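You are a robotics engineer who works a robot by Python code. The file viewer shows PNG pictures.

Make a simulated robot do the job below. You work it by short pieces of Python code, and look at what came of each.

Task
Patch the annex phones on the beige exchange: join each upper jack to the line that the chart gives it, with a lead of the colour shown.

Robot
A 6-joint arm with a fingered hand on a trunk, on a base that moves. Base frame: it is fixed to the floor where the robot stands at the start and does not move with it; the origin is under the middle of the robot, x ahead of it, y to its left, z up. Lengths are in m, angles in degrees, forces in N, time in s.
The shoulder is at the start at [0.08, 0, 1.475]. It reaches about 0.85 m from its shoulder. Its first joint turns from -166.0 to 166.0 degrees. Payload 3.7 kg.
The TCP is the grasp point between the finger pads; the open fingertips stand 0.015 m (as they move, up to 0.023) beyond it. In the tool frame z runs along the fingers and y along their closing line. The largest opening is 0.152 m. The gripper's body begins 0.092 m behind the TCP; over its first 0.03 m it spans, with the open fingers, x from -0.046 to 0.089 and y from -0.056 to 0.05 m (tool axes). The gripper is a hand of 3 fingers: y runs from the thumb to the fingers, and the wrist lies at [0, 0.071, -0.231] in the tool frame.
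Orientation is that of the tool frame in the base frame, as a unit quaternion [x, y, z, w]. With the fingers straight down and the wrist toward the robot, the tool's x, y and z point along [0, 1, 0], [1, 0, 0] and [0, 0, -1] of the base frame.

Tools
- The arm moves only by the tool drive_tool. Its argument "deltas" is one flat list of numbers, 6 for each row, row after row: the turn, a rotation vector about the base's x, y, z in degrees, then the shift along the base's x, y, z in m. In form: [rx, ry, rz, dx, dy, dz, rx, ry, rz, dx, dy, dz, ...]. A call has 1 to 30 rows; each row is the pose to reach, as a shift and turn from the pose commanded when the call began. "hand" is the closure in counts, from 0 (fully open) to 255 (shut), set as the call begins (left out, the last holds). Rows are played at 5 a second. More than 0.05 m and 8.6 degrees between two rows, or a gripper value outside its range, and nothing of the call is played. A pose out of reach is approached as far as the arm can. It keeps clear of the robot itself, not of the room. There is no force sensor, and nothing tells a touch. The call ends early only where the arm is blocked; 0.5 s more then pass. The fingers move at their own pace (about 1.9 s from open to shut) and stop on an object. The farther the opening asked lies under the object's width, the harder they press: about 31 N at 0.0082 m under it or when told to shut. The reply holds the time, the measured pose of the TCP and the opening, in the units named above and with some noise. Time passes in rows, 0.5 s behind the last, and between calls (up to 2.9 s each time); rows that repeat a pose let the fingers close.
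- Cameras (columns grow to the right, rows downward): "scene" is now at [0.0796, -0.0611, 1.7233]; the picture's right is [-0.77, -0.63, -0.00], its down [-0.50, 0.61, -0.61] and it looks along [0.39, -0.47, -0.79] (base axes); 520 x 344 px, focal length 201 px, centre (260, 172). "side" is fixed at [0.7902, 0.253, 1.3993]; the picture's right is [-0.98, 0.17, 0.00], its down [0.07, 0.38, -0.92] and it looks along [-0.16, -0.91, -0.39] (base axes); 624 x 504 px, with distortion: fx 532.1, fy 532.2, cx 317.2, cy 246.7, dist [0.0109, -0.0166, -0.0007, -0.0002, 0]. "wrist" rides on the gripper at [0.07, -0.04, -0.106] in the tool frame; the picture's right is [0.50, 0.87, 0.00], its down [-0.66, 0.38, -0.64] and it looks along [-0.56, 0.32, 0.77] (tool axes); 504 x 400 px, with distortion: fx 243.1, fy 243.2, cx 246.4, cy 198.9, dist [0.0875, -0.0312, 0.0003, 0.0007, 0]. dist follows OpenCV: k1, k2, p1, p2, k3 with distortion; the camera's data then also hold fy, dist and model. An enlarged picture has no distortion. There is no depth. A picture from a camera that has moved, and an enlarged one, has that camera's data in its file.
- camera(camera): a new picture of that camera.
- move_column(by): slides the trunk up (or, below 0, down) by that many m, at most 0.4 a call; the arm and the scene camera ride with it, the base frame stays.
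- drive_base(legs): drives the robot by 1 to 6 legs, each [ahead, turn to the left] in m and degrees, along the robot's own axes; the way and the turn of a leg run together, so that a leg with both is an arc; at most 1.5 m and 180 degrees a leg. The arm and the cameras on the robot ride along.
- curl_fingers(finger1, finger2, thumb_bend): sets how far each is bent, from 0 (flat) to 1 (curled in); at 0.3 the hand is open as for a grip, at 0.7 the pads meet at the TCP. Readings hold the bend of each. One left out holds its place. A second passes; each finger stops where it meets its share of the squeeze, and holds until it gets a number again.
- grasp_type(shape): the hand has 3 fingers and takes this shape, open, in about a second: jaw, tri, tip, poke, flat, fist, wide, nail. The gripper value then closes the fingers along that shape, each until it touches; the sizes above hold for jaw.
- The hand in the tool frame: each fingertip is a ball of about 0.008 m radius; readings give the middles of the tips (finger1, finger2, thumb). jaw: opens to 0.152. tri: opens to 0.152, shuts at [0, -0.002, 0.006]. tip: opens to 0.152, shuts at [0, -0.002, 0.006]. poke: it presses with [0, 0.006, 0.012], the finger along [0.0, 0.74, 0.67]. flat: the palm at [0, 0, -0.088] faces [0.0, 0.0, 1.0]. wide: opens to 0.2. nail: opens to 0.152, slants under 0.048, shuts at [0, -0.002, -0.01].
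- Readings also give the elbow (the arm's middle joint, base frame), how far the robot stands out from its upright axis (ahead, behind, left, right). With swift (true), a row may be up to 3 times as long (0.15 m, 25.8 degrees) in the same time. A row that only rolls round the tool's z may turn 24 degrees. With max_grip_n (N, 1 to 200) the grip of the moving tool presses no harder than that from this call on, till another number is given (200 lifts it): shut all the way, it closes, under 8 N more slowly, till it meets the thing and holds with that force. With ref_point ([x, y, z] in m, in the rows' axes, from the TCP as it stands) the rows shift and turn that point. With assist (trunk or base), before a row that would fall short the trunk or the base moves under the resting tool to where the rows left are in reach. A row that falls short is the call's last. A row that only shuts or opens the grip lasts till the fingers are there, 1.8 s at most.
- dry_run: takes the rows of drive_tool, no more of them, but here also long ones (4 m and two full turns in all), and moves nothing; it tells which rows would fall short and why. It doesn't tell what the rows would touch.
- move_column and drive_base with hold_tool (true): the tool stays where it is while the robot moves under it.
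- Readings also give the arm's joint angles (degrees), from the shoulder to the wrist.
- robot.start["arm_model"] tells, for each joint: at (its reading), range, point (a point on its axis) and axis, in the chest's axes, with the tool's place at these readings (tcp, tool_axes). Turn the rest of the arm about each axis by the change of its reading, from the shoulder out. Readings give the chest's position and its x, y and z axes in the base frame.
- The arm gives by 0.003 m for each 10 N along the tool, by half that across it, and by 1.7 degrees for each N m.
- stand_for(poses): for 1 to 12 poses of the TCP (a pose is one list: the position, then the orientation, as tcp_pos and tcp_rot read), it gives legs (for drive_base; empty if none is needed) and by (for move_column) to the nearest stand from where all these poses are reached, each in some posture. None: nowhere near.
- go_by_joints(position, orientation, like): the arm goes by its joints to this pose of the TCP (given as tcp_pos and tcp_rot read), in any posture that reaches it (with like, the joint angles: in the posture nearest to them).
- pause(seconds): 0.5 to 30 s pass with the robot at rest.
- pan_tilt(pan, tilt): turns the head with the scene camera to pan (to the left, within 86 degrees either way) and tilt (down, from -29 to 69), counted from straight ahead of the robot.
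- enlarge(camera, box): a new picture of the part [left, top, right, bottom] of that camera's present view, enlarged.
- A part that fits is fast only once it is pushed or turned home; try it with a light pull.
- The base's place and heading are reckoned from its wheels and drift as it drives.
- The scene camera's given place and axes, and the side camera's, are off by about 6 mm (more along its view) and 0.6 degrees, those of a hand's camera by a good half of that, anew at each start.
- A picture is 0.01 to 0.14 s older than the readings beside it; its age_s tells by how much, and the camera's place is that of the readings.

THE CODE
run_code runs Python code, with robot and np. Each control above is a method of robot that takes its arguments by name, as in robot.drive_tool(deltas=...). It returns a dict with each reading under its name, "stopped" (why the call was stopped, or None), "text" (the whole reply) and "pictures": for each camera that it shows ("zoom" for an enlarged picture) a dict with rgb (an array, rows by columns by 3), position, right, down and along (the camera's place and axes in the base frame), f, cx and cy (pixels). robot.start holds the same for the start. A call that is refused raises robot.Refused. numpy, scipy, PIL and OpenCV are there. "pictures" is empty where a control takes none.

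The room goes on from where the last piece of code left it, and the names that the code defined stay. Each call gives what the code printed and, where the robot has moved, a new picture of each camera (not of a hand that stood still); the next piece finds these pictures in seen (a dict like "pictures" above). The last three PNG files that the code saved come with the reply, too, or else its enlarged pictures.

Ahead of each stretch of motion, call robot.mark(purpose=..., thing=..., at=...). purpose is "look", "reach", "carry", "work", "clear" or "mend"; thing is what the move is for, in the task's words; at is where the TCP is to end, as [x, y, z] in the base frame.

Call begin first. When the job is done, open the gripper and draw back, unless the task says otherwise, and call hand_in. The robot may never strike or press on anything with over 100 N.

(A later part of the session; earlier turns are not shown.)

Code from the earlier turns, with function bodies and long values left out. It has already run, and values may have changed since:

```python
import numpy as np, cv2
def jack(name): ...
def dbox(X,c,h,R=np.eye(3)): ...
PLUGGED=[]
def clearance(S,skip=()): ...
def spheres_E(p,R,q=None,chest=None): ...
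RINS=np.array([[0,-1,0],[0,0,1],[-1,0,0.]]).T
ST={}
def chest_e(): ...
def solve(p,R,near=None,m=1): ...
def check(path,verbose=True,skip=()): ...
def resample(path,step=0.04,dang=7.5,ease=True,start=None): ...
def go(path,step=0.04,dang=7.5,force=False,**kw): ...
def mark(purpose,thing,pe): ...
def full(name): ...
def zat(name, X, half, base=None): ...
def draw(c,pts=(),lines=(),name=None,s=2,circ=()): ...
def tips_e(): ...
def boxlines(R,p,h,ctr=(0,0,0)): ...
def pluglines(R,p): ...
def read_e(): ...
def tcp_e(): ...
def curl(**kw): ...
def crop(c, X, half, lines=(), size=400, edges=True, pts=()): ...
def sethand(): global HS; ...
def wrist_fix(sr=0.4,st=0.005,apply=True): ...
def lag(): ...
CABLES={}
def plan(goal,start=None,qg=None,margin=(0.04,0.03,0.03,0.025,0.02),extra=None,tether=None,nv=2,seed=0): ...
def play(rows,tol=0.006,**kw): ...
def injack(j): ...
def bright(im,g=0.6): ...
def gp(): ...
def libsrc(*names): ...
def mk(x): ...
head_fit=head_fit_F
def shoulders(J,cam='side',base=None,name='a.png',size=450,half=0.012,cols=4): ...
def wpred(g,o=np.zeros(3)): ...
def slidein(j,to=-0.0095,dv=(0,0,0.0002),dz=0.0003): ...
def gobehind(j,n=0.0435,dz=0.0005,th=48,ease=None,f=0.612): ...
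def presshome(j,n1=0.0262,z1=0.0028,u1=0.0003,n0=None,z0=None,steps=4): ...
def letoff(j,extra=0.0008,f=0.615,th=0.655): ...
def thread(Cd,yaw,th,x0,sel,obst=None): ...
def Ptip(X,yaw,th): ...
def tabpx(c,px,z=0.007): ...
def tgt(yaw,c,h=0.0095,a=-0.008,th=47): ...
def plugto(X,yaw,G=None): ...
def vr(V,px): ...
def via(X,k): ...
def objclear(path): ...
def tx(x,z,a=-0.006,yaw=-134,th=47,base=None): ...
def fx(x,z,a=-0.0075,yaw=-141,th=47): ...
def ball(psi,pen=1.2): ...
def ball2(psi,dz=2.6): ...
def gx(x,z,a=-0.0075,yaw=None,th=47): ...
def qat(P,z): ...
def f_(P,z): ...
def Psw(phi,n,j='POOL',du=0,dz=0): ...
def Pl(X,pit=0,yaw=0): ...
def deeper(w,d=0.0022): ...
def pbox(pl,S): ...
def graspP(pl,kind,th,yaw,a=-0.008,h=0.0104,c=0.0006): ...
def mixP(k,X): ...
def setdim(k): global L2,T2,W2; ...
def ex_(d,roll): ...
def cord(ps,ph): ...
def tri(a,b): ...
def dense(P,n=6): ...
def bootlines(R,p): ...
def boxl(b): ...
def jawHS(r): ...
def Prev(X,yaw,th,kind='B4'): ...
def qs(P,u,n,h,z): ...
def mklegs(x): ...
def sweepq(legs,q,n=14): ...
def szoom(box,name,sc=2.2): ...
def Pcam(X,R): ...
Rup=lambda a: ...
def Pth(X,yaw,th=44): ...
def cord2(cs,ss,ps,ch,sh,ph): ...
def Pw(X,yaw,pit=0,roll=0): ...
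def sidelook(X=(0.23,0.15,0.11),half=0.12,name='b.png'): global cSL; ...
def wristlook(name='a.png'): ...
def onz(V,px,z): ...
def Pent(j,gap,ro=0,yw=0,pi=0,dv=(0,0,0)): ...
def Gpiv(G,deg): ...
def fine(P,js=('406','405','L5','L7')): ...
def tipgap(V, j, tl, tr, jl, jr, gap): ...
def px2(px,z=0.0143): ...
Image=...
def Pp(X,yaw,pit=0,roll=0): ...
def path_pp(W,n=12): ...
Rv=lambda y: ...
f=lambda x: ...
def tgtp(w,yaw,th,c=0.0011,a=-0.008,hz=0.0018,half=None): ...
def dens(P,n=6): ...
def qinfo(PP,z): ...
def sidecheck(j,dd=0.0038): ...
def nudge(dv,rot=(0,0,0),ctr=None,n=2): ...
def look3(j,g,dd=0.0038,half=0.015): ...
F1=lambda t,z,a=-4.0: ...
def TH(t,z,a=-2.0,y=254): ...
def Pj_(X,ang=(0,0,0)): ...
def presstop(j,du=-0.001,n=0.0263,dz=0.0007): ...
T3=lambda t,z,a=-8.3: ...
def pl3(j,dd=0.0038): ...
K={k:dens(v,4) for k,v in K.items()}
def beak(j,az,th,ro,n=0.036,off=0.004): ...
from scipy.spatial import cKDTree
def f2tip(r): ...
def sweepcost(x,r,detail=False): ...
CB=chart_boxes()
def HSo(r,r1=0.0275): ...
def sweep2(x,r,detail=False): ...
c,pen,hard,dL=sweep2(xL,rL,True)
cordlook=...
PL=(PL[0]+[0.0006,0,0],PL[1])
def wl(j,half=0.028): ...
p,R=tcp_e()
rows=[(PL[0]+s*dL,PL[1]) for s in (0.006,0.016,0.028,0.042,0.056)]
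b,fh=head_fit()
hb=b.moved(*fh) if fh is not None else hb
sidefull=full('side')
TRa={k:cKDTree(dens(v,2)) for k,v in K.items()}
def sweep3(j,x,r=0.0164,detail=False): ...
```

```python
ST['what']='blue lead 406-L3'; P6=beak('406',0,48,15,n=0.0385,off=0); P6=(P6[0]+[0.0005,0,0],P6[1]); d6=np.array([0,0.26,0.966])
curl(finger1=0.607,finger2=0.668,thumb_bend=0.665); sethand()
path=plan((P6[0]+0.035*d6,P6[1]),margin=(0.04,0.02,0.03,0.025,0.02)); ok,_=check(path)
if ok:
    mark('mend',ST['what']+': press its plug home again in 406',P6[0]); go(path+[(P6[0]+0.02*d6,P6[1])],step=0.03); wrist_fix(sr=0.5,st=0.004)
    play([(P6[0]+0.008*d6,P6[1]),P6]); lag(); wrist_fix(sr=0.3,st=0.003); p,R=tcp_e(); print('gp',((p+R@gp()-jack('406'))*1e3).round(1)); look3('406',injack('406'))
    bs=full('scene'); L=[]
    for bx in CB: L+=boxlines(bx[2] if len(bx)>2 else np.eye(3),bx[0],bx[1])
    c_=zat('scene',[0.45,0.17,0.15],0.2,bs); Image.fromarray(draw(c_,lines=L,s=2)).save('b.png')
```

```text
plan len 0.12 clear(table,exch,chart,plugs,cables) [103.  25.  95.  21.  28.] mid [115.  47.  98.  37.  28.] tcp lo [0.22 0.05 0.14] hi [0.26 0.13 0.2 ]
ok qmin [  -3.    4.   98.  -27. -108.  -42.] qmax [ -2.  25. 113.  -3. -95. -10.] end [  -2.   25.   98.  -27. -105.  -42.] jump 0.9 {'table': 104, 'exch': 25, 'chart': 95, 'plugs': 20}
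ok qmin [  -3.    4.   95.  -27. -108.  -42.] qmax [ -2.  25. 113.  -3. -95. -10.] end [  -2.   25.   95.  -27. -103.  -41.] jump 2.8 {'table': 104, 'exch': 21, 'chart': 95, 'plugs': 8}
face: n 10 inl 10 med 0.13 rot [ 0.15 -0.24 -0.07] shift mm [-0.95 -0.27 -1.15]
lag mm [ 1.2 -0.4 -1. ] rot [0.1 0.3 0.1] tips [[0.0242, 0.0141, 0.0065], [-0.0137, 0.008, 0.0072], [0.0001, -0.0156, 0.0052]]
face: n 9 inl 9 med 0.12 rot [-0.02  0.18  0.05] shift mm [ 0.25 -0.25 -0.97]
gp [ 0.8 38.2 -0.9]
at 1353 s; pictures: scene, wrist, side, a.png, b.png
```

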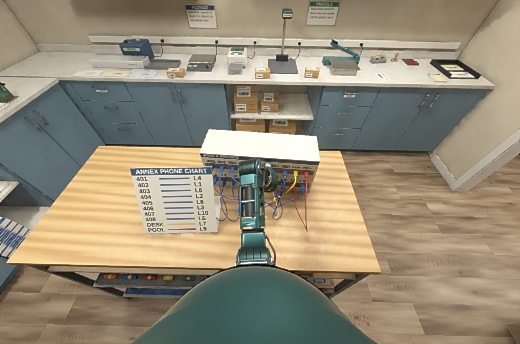

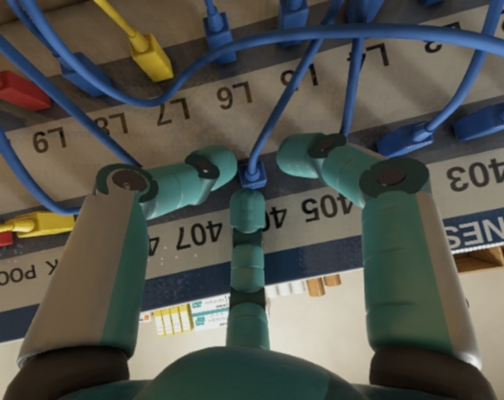

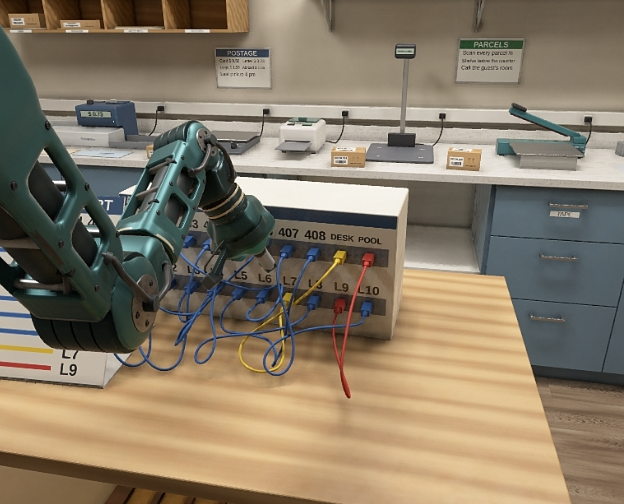

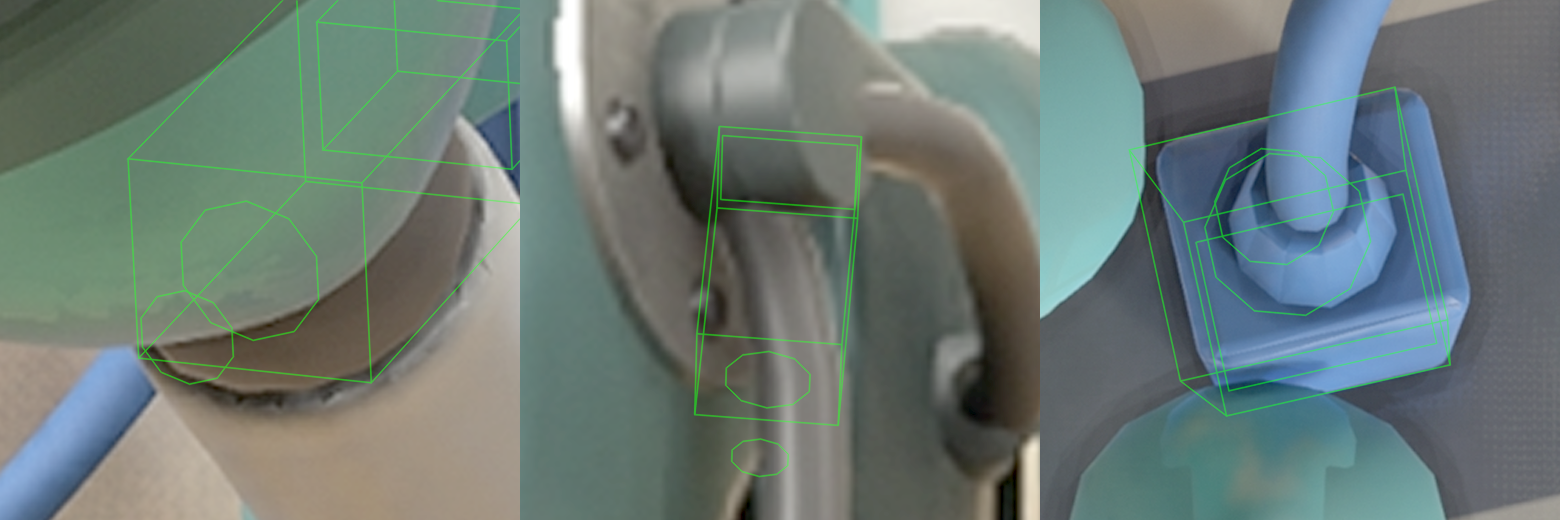

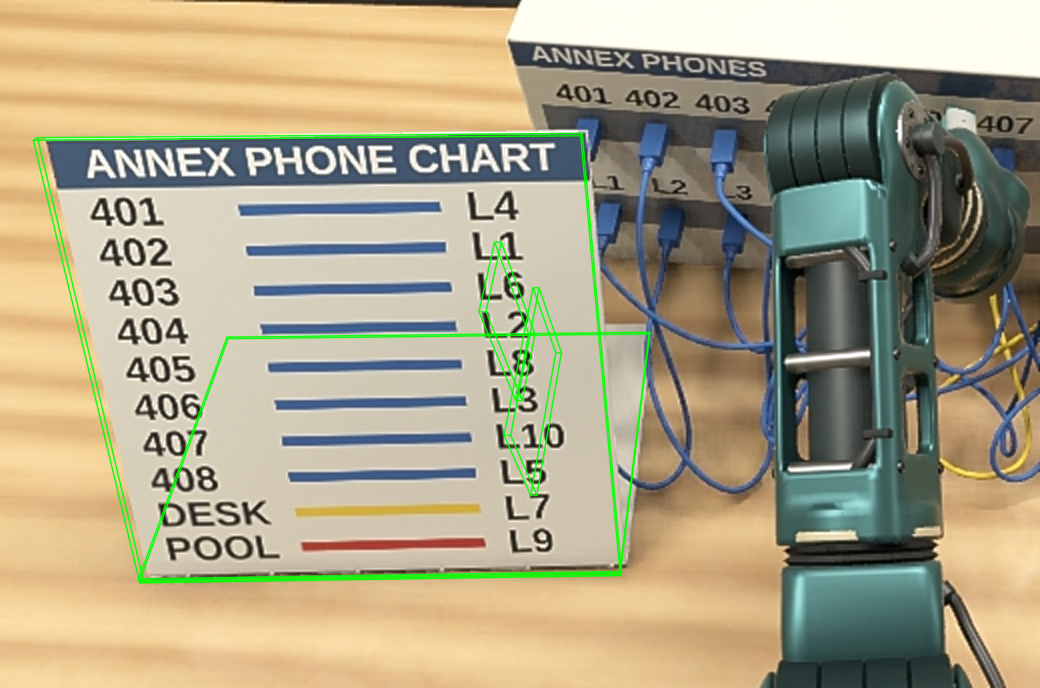

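```python
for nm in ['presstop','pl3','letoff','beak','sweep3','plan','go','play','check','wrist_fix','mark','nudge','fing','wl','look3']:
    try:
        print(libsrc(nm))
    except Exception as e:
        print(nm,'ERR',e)
print(ST)
print(gp()-jack('406'))
```

```text
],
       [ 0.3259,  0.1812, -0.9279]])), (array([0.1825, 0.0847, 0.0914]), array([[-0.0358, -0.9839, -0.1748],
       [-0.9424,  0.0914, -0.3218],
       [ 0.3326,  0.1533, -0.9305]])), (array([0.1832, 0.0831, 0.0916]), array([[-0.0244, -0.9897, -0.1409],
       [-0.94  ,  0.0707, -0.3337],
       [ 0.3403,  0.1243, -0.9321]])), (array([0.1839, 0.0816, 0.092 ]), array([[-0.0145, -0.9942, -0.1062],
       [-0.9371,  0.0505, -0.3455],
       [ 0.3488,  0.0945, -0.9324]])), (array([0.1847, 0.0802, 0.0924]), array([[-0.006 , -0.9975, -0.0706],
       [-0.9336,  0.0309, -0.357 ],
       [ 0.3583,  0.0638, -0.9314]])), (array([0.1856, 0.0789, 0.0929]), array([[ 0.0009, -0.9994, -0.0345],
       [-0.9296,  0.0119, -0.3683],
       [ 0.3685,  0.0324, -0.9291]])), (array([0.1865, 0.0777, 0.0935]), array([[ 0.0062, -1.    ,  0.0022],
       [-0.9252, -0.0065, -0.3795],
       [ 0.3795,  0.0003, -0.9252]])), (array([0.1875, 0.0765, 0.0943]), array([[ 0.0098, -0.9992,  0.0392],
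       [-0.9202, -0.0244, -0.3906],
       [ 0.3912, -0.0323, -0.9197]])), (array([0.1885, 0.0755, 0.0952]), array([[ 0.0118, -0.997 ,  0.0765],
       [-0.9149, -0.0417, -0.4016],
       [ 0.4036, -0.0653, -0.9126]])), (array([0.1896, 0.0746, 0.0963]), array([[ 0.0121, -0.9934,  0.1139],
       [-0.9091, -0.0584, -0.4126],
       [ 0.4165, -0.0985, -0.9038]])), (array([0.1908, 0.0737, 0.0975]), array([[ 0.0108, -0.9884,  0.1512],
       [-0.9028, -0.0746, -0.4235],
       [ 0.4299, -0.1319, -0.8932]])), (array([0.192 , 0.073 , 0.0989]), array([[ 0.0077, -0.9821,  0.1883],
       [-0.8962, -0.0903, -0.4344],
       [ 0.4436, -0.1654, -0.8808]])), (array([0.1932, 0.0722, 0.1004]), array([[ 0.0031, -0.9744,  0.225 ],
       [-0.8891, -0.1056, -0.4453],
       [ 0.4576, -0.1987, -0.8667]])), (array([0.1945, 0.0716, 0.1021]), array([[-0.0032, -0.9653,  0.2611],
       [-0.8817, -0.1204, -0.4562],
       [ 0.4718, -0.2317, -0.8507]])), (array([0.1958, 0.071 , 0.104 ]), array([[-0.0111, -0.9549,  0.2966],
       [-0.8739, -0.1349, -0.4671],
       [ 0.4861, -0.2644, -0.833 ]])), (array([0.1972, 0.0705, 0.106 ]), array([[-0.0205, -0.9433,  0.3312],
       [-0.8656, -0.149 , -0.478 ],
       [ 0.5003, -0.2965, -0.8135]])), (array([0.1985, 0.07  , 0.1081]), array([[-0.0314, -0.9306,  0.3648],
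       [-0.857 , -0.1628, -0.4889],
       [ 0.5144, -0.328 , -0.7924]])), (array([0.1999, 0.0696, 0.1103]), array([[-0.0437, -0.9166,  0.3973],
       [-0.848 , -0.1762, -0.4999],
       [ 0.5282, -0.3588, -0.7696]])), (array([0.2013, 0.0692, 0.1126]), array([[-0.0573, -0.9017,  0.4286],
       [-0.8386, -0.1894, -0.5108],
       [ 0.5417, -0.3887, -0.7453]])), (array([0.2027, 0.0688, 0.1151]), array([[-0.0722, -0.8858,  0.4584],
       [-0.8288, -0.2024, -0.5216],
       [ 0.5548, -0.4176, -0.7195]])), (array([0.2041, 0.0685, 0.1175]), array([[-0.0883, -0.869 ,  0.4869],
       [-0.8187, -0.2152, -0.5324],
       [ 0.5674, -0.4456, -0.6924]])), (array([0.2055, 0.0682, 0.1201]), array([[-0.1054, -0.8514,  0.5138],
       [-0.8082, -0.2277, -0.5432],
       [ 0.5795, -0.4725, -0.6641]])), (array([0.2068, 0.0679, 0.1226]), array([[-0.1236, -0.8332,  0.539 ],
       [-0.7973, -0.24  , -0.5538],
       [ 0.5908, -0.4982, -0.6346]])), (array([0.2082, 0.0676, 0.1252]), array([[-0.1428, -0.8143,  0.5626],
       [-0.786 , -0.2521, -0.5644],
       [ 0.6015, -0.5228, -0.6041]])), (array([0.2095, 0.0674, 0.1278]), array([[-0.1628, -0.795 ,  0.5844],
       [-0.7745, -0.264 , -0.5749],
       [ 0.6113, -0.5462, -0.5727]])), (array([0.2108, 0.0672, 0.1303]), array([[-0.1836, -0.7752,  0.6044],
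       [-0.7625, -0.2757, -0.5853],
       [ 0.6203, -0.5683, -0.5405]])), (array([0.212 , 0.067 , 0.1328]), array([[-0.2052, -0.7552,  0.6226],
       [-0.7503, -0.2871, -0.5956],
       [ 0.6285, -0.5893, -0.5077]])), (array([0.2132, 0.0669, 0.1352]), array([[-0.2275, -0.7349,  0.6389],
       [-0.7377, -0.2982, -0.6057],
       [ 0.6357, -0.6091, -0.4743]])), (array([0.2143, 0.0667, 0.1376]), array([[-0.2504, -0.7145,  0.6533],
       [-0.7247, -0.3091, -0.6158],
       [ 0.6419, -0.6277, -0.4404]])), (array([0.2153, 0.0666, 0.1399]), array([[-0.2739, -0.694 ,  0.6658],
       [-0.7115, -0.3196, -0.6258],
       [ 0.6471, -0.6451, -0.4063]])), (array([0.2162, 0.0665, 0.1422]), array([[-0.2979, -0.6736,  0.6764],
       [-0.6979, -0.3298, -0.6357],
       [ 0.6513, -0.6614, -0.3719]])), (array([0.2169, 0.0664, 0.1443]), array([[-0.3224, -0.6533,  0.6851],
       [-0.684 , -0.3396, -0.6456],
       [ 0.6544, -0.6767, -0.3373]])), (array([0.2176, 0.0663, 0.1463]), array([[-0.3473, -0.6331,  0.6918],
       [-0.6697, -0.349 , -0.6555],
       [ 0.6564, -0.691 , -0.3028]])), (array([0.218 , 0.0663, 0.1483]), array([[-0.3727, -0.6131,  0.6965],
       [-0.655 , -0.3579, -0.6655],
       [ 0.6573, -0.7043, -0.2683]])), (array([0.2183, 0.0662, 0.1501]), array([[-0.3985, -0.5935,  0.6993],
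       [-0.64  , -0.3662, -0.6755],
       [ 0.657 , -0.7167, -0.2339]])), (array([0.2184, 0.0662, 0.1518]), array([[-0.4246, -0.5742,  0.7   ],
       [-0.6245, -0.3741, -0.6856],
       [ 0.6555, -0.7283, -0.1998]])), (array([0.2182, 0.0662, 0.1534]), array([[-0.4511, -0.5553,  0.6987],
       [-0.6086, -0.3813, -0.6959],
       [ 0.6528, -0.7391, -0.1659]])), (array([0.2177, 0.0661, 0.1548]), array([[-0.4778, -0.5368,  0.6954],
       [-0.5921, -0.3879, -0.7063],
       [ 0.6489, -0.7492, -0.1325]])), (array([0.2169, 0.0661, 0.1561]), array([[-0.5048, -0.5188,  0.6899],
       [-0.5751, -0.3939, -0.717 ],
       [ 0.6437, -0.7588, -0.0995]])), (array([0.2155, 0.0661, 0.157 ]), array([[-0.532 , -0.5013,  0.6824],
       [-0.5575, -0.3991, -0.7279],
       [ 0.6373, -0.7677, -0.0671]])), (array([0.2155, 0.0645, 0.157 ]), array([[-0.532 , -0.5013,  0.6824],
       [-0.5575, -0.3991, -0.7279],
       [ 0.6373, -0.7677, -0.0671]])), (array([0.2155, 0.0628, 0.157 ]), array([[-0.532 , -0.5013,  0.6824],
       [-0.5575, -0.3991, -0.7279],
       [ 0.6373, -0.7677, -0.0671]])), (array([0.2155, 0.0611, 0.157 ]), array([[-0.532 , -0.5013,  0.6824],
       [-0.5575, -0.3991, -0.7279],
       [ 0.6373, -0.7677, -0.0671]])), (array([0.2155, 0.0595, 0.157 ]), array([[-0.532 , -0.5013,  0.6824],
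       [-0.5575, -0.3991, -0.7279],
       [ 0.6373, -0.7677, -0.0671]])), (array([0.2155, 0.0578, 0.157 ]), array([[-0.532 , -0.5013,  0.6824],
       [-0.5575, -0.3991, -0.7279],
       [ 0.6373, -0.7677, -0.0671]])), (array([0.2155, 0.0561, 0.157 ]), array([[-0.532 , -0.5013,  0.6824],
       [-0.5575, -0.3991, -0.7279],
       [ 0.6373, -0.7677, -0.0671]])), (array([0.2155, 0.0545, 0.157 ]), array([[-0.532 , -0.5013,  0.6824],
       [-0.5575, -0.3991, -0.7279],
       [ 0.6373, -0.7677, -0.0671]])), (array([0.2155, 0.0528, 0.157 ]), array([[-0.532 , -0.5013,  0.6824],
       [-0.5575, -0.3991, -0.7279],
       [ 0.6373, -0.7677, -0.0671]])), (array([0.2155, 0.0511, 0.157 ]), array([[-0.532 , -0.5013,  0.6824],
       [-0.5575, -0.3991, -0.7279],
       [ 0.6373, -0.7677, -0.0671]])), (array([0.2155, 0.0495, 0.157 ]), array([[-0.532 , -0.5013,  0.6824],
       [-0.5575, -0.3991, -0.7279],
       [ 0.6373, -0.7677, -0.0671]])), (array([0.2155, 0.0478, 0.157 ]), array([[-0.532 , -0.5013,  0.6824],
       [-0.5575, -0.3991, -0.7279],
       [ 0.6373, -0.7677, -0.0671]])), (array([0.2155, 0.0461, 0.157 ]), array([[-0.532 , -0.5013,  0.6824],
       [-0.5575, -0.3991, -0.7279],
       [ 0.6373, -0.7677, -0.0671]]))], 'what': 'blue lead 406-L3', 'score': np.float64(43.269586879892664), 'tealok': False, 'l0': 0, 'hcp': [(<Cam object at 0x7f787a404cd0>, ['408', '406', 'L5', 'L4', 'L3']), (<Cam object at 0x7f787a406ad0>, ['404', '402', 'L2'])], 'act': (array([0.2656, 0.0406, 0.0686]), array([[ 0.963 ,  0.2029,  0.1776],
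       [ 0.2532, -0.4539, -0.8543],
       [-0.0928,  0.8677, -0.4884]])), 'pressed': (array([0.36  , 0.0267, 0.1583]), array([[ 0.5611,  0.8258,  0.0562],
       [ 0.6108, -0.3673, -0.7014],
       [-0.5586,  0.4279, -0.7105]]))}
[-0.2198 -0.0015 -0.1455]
at 1353 s; pictures: none, as the robot has not moved
```

```python
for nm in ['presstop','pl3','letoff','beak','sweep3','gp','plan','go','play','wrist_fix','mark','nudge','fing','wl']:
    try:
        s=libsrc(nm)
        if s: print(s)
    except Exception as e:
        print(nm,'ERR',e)
print(gp(), jack('406'), tcp_e())
```

```text
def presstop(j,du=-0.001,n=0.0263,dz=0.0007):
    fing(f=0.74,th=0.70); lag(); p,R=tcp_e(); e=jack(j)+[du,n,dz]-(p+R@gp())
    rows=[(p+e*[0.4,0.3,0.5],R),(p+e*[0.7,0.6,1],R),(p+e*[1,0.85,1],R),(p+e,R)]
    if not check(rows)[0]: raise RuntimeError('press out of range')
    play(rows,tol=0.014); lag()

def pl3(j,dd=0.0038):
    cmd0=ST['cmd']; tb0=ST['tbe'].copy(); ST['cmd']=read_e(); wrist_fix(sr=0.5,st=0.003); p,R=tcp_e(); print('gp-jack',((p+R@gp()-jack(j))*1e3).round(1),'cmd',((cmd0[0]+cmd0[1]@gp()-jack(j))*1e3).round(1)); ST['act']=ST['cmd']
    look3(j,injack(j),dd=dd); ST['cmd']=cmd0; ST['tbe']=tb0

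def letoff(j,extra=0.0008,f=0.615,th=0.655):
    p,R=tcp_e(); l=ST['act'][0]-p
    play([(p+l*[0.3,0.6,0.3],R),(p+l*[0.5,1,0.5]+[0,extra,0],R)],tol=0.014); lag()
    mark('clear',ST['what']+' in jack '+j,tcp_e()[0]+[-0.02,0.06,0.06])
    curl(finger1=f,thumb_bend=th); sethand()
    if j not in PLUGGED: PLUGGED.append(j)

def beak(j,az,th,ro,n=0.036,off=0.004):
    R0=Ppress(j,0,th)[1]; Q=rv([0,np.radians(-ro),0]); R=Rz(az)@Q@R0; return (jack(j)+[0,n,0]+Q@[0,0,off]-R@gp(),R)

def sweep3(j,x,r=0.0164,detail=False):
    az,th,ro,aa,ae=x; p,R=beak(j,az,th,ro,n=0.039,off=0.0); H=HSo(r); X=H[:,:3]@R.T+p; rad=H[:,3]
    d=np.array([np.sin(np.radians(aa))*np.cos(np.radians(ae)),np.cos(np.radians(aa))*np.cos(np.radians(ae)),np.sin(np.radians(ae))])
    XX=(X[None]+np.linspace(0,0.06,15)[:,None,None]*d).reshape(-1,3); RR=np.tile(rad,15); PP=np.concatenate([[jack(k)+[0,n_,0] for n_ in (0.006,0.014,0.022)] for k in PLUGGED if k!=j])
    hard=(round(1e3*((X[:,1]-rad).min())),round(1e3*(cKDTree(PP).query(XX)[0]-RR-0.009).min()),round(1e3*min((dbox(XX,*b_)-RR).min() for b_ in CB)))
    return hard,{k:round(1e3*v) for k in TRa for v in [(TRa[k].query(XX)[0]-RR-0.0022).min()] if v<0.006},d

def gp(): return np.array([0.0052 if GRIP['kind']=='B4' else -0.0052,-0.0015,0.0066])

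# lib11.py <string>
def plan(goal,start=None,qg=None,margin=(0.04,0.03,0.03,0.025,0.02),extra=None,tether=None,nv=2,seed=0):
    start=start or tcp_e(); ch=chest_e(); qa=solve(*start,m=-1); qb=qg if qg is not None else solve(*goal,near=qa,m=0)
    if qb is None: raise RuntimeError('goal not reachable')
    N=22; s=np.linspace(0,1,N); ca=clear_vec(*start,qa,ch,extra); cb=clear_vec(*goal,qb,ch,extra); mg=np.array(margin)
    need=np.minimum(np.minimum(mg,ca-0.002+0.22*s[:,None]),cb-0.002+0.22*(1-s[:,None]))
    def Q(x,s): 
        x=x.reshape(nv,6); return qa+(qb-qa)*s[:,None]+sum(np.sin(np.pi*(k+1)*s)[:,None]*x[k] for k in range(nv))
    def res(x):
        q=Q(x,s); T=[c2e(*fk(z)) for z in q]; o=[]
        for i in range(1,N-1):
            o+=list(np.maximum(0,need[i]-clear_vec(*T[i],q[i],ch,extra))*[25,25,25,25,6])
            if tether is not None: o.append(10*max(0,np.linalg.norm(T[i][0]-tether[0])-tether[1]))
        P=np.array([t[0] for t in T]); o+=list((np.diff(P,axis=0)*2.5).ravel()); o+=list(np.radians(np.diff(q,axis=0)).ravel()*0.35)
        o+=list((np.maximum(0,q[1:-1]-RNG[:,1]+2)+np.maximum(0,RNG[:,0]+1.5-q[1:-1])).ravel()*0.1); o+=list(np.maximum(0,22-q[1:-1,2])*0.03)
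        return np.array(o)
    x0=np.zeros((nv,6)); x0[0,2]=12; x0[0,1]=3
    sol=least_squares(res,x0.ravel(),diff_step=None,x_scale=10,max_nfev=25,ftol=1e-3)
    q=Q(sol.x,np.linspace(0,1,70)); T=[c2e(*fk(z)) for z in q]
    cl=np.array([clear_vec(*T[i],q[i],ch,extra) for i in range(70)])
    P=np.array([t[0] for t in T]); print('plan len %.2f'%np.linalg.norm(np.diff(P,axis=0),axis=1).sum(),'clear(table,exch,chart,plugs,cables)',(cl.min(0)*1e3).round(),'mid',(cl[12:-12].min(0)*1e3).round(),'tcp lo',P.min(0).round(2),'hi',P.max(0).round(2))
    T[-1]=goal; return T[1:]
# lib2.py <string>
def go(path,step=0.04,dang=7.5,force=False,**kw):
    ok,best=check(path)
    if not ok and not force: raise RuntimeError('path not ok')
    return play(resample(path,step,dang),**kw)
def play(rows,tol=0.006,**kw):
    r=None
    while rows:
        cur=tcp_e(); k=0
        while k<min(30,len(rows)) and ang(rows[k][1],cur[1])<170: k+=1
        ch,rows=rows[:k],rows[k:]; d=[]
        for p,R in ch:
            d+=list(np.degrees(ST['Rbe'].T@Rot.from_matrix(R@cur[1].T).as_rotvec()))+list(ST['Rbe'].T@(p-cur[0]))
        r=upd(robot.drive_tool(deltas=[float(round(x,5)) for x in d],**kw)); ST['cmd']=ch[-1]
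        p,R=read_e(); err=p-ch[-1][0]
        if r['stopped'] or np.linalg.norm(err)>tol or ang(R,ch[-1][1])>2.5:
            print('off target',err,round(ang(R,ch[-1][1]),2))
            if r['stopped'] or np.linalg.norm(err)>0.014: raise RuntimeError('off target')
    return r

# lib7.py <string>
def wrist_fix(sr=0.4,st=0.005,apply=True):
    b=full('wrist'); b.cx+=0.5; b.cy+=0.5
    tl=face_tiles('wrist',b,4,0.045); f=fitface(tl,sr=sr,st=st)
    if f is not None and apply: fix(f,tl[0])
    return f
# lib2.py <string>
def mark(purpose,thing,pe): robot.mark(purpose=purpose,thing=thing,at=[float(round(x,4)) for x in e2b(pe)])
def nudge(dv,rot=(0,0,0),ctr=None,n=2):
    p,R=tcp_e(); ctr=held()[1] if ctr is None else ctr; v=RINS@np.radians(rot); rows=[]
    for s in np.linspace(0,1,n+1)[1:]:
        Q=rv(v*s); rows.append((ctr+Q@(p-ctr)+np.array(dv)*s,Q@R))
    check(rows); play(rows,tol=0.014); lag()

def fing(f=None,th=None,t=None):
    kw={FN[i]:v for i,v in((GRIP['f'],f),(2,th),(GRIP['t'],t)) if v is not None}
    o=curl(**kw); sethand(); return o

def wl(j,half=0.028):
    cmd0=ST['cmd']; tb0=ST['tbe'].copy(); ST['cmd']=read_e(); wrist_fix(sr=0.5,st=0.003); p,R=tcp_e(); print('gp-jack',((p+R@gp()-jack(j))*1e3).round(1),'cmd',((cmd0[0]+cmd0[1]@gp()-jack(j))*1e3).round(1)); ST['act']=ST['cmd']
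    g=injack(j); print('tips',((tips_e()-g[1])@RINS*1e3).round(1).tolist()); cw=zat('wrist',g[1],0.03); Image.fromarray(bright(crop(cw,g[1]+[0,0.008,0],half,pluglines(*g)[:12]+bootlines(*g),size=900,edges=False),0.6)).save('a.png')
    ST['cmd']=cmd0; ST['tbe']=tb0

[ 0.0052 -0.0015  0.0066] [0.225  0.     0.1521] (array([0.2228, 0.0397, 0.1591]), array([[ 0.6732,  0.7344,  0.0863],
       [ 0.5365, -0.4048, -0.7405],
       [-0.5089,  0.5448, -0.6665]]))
at 1353 s; pictures: none, as the robot has not moved
```

```python
mark('mend','blue lead 406-L3: press home in jack 406',jack('406')+[0,0.03,0.006])
presstop('406',du=-0.001); pl3('406')
```

```text
lag mm [ 0.6 -0.1  0.1] rot [0.1 0.1 0.1] tips [[0.0088, 0.0042, 0.0056], [-0.0135, 0.0082, 0.006], [0.0001, -0.0095, 0.0058]]
ok qmin [ -2.  25.  88. -27. -98. -39.] qmax [ -2.  26.  90. -26. -97. -39.] end [ -2.  26.  88. -26. -97. -39.] jump 0.9 {'table': 143, 'exch': 5, 'chart': 147, 'plugs': -10}
lag mm [ 1.   9.9 -0.1] rot [ 0.8 -0.   0.3] tips [[0.0088, 0.0042, 0.0056], [-0.0135, 0.0082, 0.006], [0.0003, -0.0108, 0.0076]]
face: n 12 inl 12 med 0.15 rot [-0.17 -0.03  0.06] shift mm [ 0.82 -0.18 -0.37]
gp-jack [ 1.  36.   0.6] cmd [-1.  26.3  0.7]
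at 1356 s; pictures: scene, wrist, side, a.png
```

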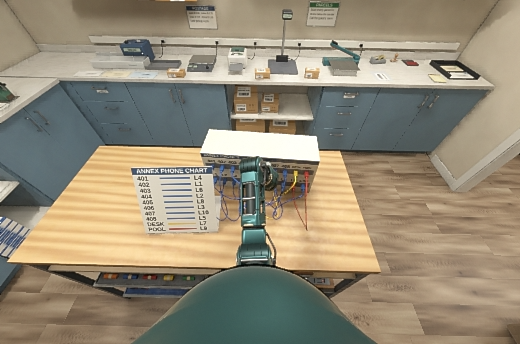

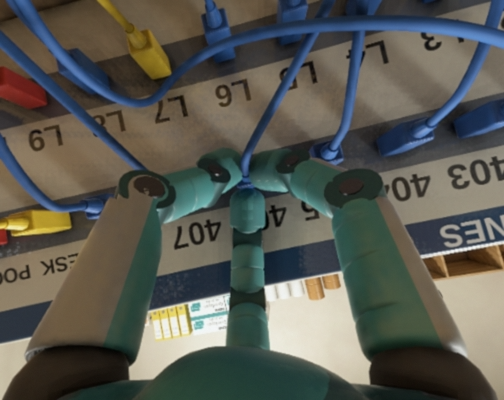

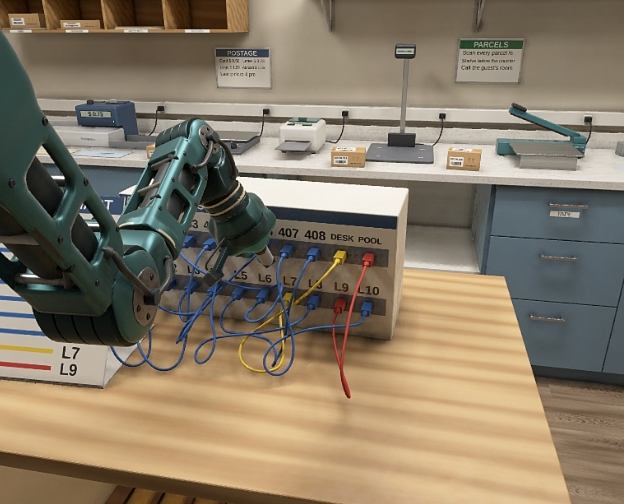

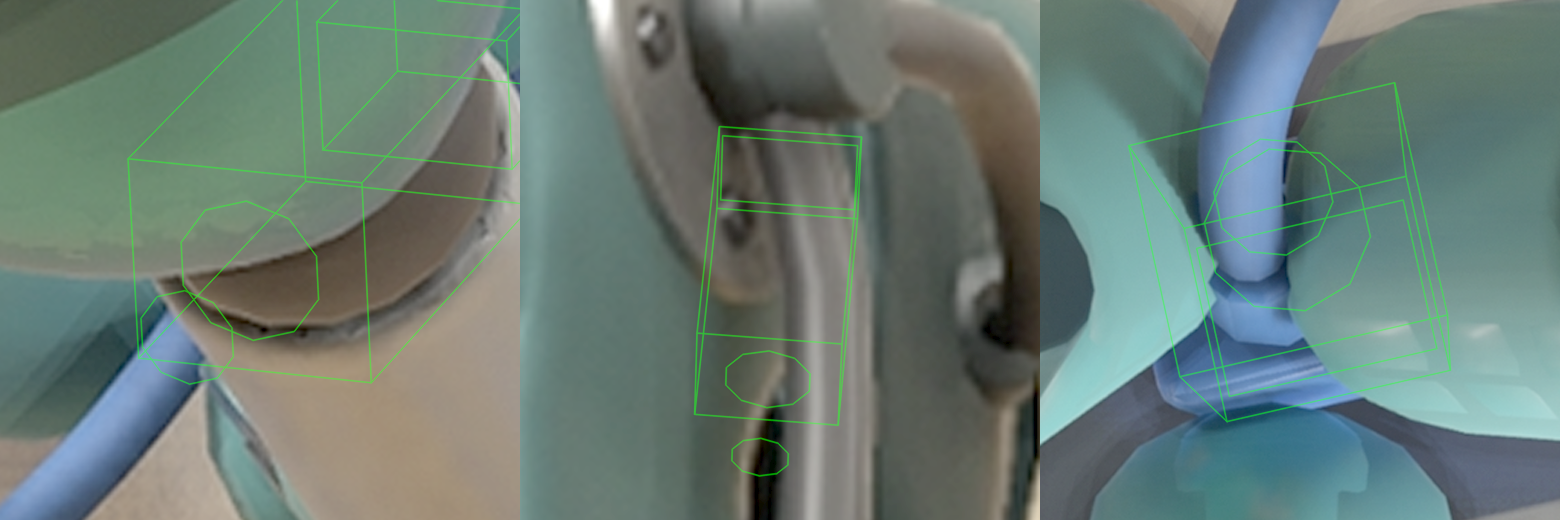

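```python
p,R=tcp_e(); play([(p+[0.0012,0,-0.0004],R)],tol=0.014); lag(); pl3('406')
```

```text
lag mm [ 0.   9.6 -0.2] rot [ 0.8 -0.   0.3] tips [[0.0088, 0.0042, 0.0056], [-0.0135, 0.0082, 0.006], [0.0003, -0.0108, 0.0076]]
face: n 12 inl 12 med 0.14 rot [-0.1  -0.05 -0.02] shift mm [ 0.95 -0.3  -0.26]
gp-jack [ 1.2 35.7  0.1] cmd [ 0.2 26.3  0.3]
at 1356 s; pictures: scene, wrist, side, a.png
```

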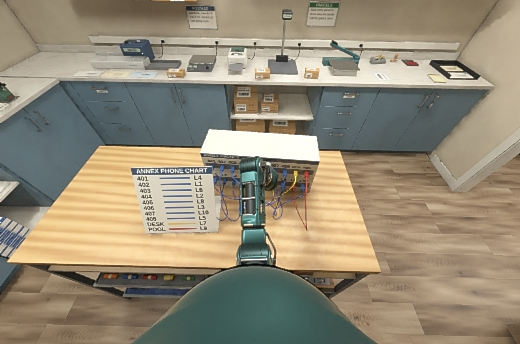

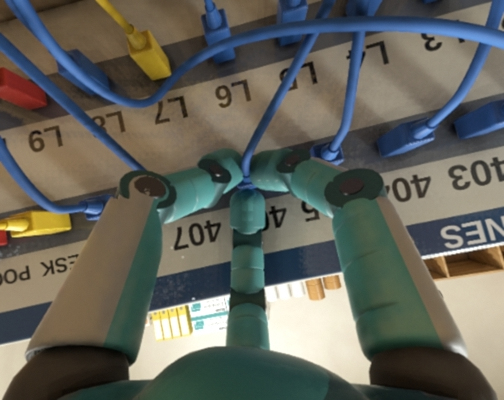

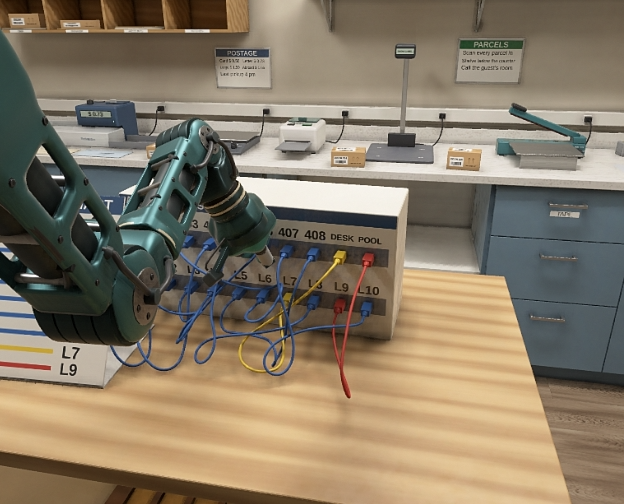

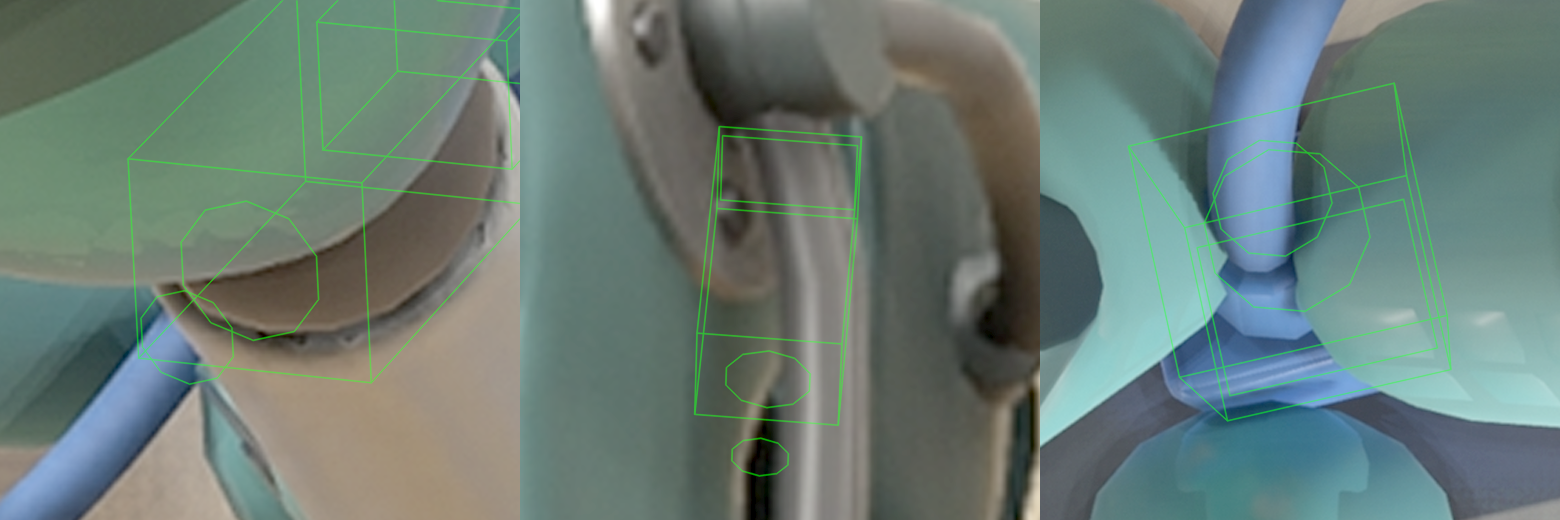

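```python
p,R=tcp_e(); play([(p+[0.0008,0,-0.0008],R)],tol=0.014); lag(); pl3('406')
import shutil; shutil.copy('a.png','b.png')
letoff('406',f=0.607,th=0.665); lag(); print(((tcp_e()[0]+tcp_e()[1]@gp()-jack('406'))*1e3).round(1))
pl3('406')
```

```text
lag mm [0.2 7.9 0. ] rot [ 0.7 -0.   0.4] tips [[0.0088, 0.0042, 0.0056], [-0.0135, 0.0082, 0.006], [0.0003, -0.0108, 0.0076]]
face: n 12 inl 12 med 0.16 rot [-0.07 -0.01 -0.19] shift mm [ 0.56  1.21 -0.15]
gp-jack [ 1.4 35.5 -0.5] cmd [ 1.  26.3 -0.5]
lag mm [0.2 0.2 0.7] rot [-0.  -0.   0.3] tips [[0.0088, 0.0053, 0.0038], [-0.0141, 0.0082, 0.0072], [-0.0001, -0.0117, 0.0069]]
lag mm [-0.1 -0.1  1.2] rot [-0.  -0.1  0.2] tips [[0.0243, 0.0141, 0.0059], [-0.0141, 0.0082, 0.0072], [0.0001, -0.0163, 0.0055]]
[ 1.2 36.2 -0.5]
face: n 11 inl 11 med 0.12 rot [-0.04  0.01 -0.05] shift mm [-0.41  0.48 -0.06]
gp-jack [ 0.6 36.7  0.8] cmd [ 1.2 36.2 -0.5]
at 1359 s; pictures: scene, wrist, side, b.png, a.png
```

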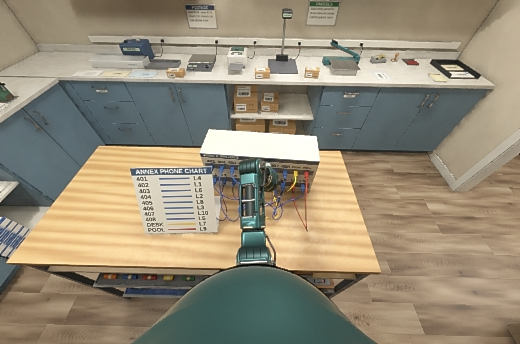

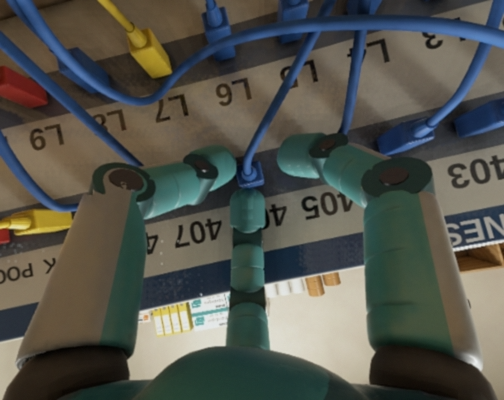

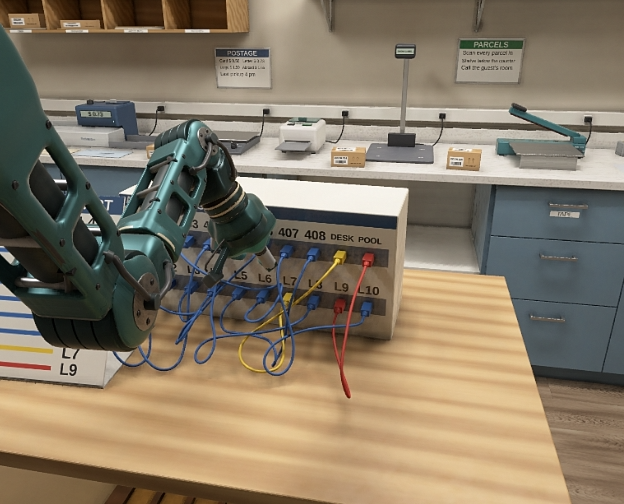

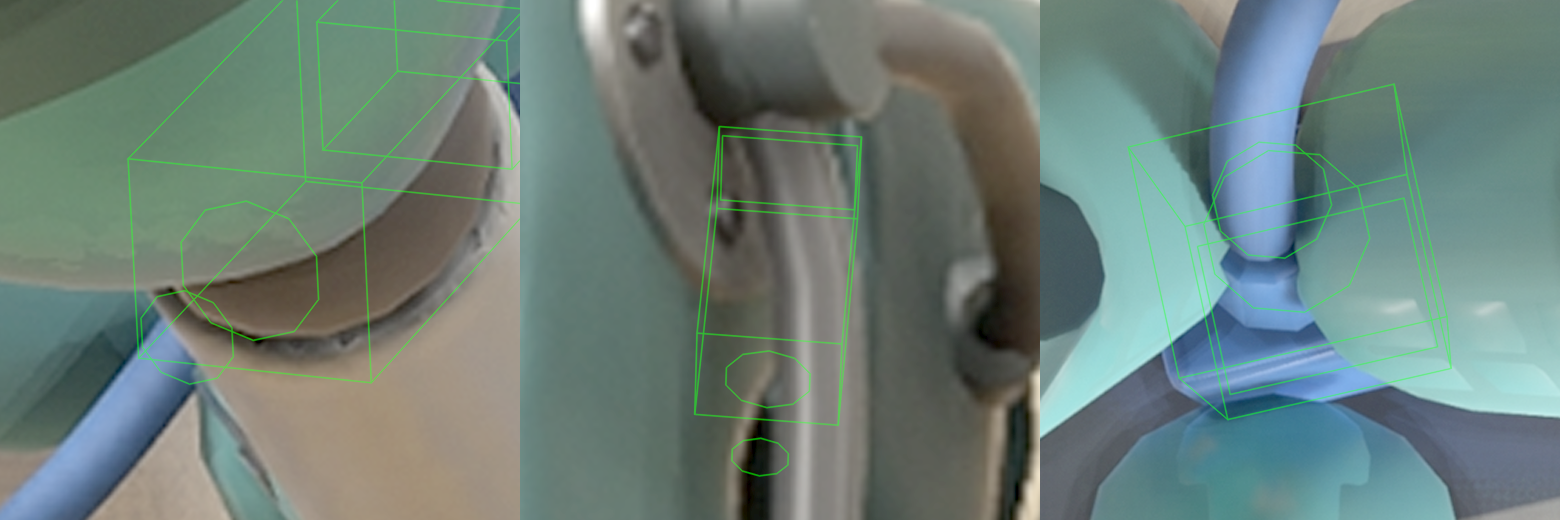

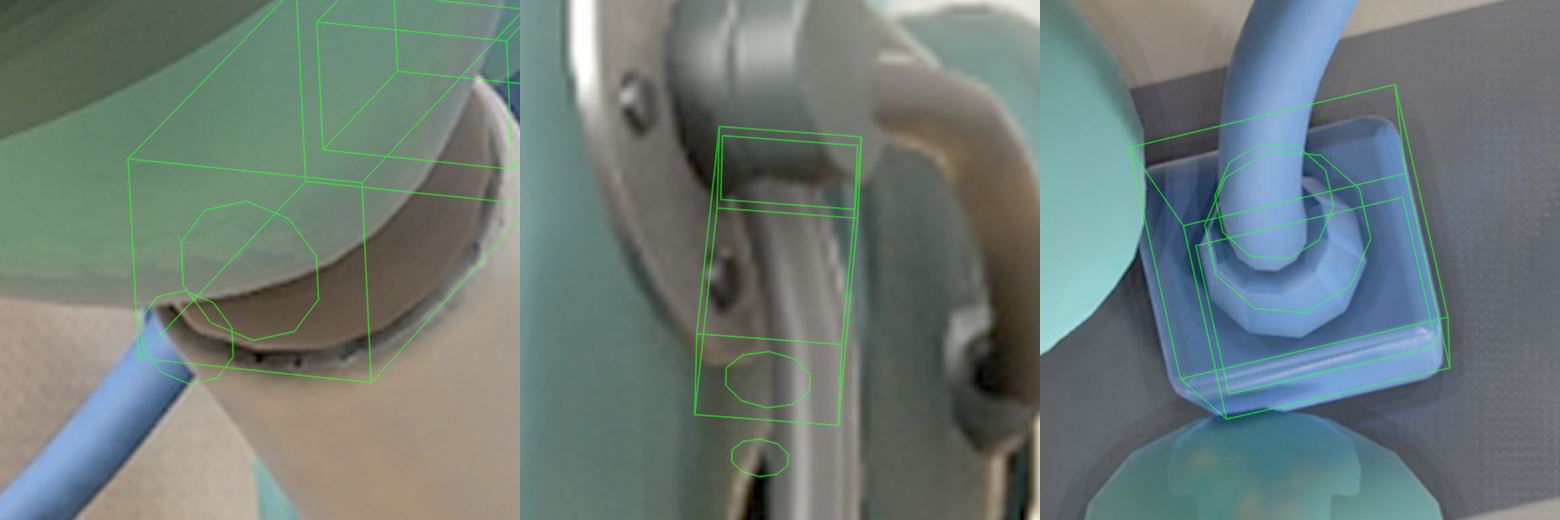

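```python
res=[]
for az in (0,4,8,12,16):
  for th in (42,48,54):
    for ro in (5,15,25):
      for aa,ae in ((0,85),(-60,80),(0,78)):
        h,c,d=sweep3('403',[az,th,ro,aa,ae])
        res.append((min(h[0]+6,h[1]+6,h[2]), az,th,ro,aa,ae,h,c))
res.sort(key=lambda x:-x[0])
for r_ in res[:14]: print(r_)
print(sweep3('403',[8,48,15,0,85]))
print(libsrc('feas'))
```

```text
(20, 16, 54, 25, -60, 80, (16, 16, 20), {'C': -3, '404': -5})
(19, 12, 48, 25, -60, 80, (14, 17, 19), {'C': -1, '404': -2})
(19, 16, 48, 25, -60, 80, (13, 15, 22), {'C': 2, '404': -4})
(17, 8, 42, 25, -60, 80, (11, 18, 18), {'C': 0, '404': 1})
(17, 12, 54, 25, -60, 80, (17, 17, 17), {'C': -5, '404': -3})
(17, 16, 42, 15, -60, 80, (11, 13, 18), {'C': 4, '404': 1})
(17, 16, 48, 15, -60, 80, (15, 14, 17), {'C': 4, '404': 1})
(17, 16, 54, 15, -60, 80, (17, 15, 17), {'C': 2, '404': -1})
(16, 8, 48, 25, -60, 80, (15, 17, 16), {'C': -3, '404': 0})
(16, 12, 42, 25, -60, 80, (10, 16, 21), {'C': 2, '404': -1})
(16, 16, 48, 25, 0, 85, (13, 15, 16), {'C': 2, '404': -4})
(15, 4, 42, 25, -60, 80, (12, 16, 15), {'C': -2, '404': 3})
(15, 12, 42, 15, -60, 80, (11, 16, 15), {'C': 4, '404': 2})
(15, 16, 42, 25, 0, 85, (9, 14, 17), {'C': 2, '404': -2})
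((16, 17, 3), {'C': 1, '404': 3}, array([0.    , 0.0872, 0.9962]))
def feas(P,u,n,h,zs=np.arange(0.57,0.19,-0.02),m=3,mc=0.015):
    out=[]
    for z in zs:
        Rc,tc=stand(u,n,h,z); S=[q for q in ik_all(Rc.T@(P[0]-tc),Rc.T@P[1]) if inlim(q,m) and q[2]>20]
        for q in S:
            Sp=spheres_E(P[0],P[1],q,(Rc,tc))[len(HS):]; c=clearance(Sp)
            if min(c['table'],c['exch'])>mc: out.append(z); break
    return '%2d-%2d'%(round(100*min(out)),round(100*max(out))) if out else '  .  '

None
at 1359 s; pictures: none, as the robot has not moved
```

```python
x3=[12,44,17,-60,80]; h,c,d3=sweep3('403',x3); print(h,c,d3)
P3=beak('403',12,44,17,n=0.0385,off=0.0)
p,R=tcp_e(); up6=(p+0.04*np.array(d6),R); pre3=(P3[0]+0.035*d3,P3[1])
print(check([up6])[0])
try:
    pth=plan(pre3,start=up6,margin=(0.04,0.025,0.025,0.025,0.02))
    print(check([up6]+pth+[P3])[0])
except Exception as e: print('ERR',e)
```

```text
(12, 16, 16) {'C': 3, '404': 2} [-0.1504  0.0868  0.9848]
ok qmin [  -2.   26.   98.  -27. -106.  -42.] qmax [  -2.   26.   98.  -27. -106.  -42.] end [  -2.   26.   98.  -27. -106.  -42.] jump 7.3 {'table': 178, 'exch': 24, 'chart': 132, 'plugs': 23}
True
plan len 0.16 clear(table,exch,chart,plugs,cables) [174.  15.  16.  19.  27.] mid [185.  29.  52.  31.  37.] tcp lo [0.22 0.04 0.19] hi [0.35 0.08 0.22]
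ok qmin [ -14.   24.   82.  -28. -114.  -49.] qmax [  -2.   32.  108.  -24. -100.  -39.] end [ -14.   31.   82.  -24. -100.  -39.] jump 7.3 {'table': 139, 'exch': 12, 'chart': 16, 'plugs': -1}
True
at 1359 s; pictures: none, as the robot has not moved
```

```python
ST['what']='blue lead 403-L6'
mark('mend','blue lead 403-L6: press home in jack 403',P3[0])
p,R=tcp_e(); mid=[(p+0.013*np.array(d6),R),(p+0.027*np.array(d6),R)]
rows=mid+resample([up6]+pth+[(P3[0]+0.022*d3,P3[1])],0.03,7.0)[1:] if False else None
go([up6]+pth+[(P3[0]+0.024*d3,P3[1])],step=0.02); lag()
f=wrist_fix(); p,R=tcp_e(); print(((p+R@gp()-jack('403'))*1e3).round(1))
look3('403',injack('403'),dd=0.0038)
```

```text
ok qmin [ -14.   24.   86.  -28. -114.  -49.] qmax [  -2.   32.  108.  -24. -104.  -41.] end [ -14.   32.   86.  -24. -104.  -41.] jump 7.3 {'table': 163, 'exch': 14, 'chart': 16, 'plugs': 9}
lag mm [0.9 0.4 0.9] rot [ 0.1 -0.3 -0. ] tips [[0.0243, 0.0141, 0.0059], [-0.0141, 0.0082, 0.0072], [0.0001, -0.0163, 0.0055]]
face: n 11 inl 11 med 0.09 rot [ 0.08 -0.29 -0.04] shift mm [-0.8   1.19  1.47]
[-4.3 41.8 25.1]
at 1362 s; pictures: scene, wrist, side, a.png
```

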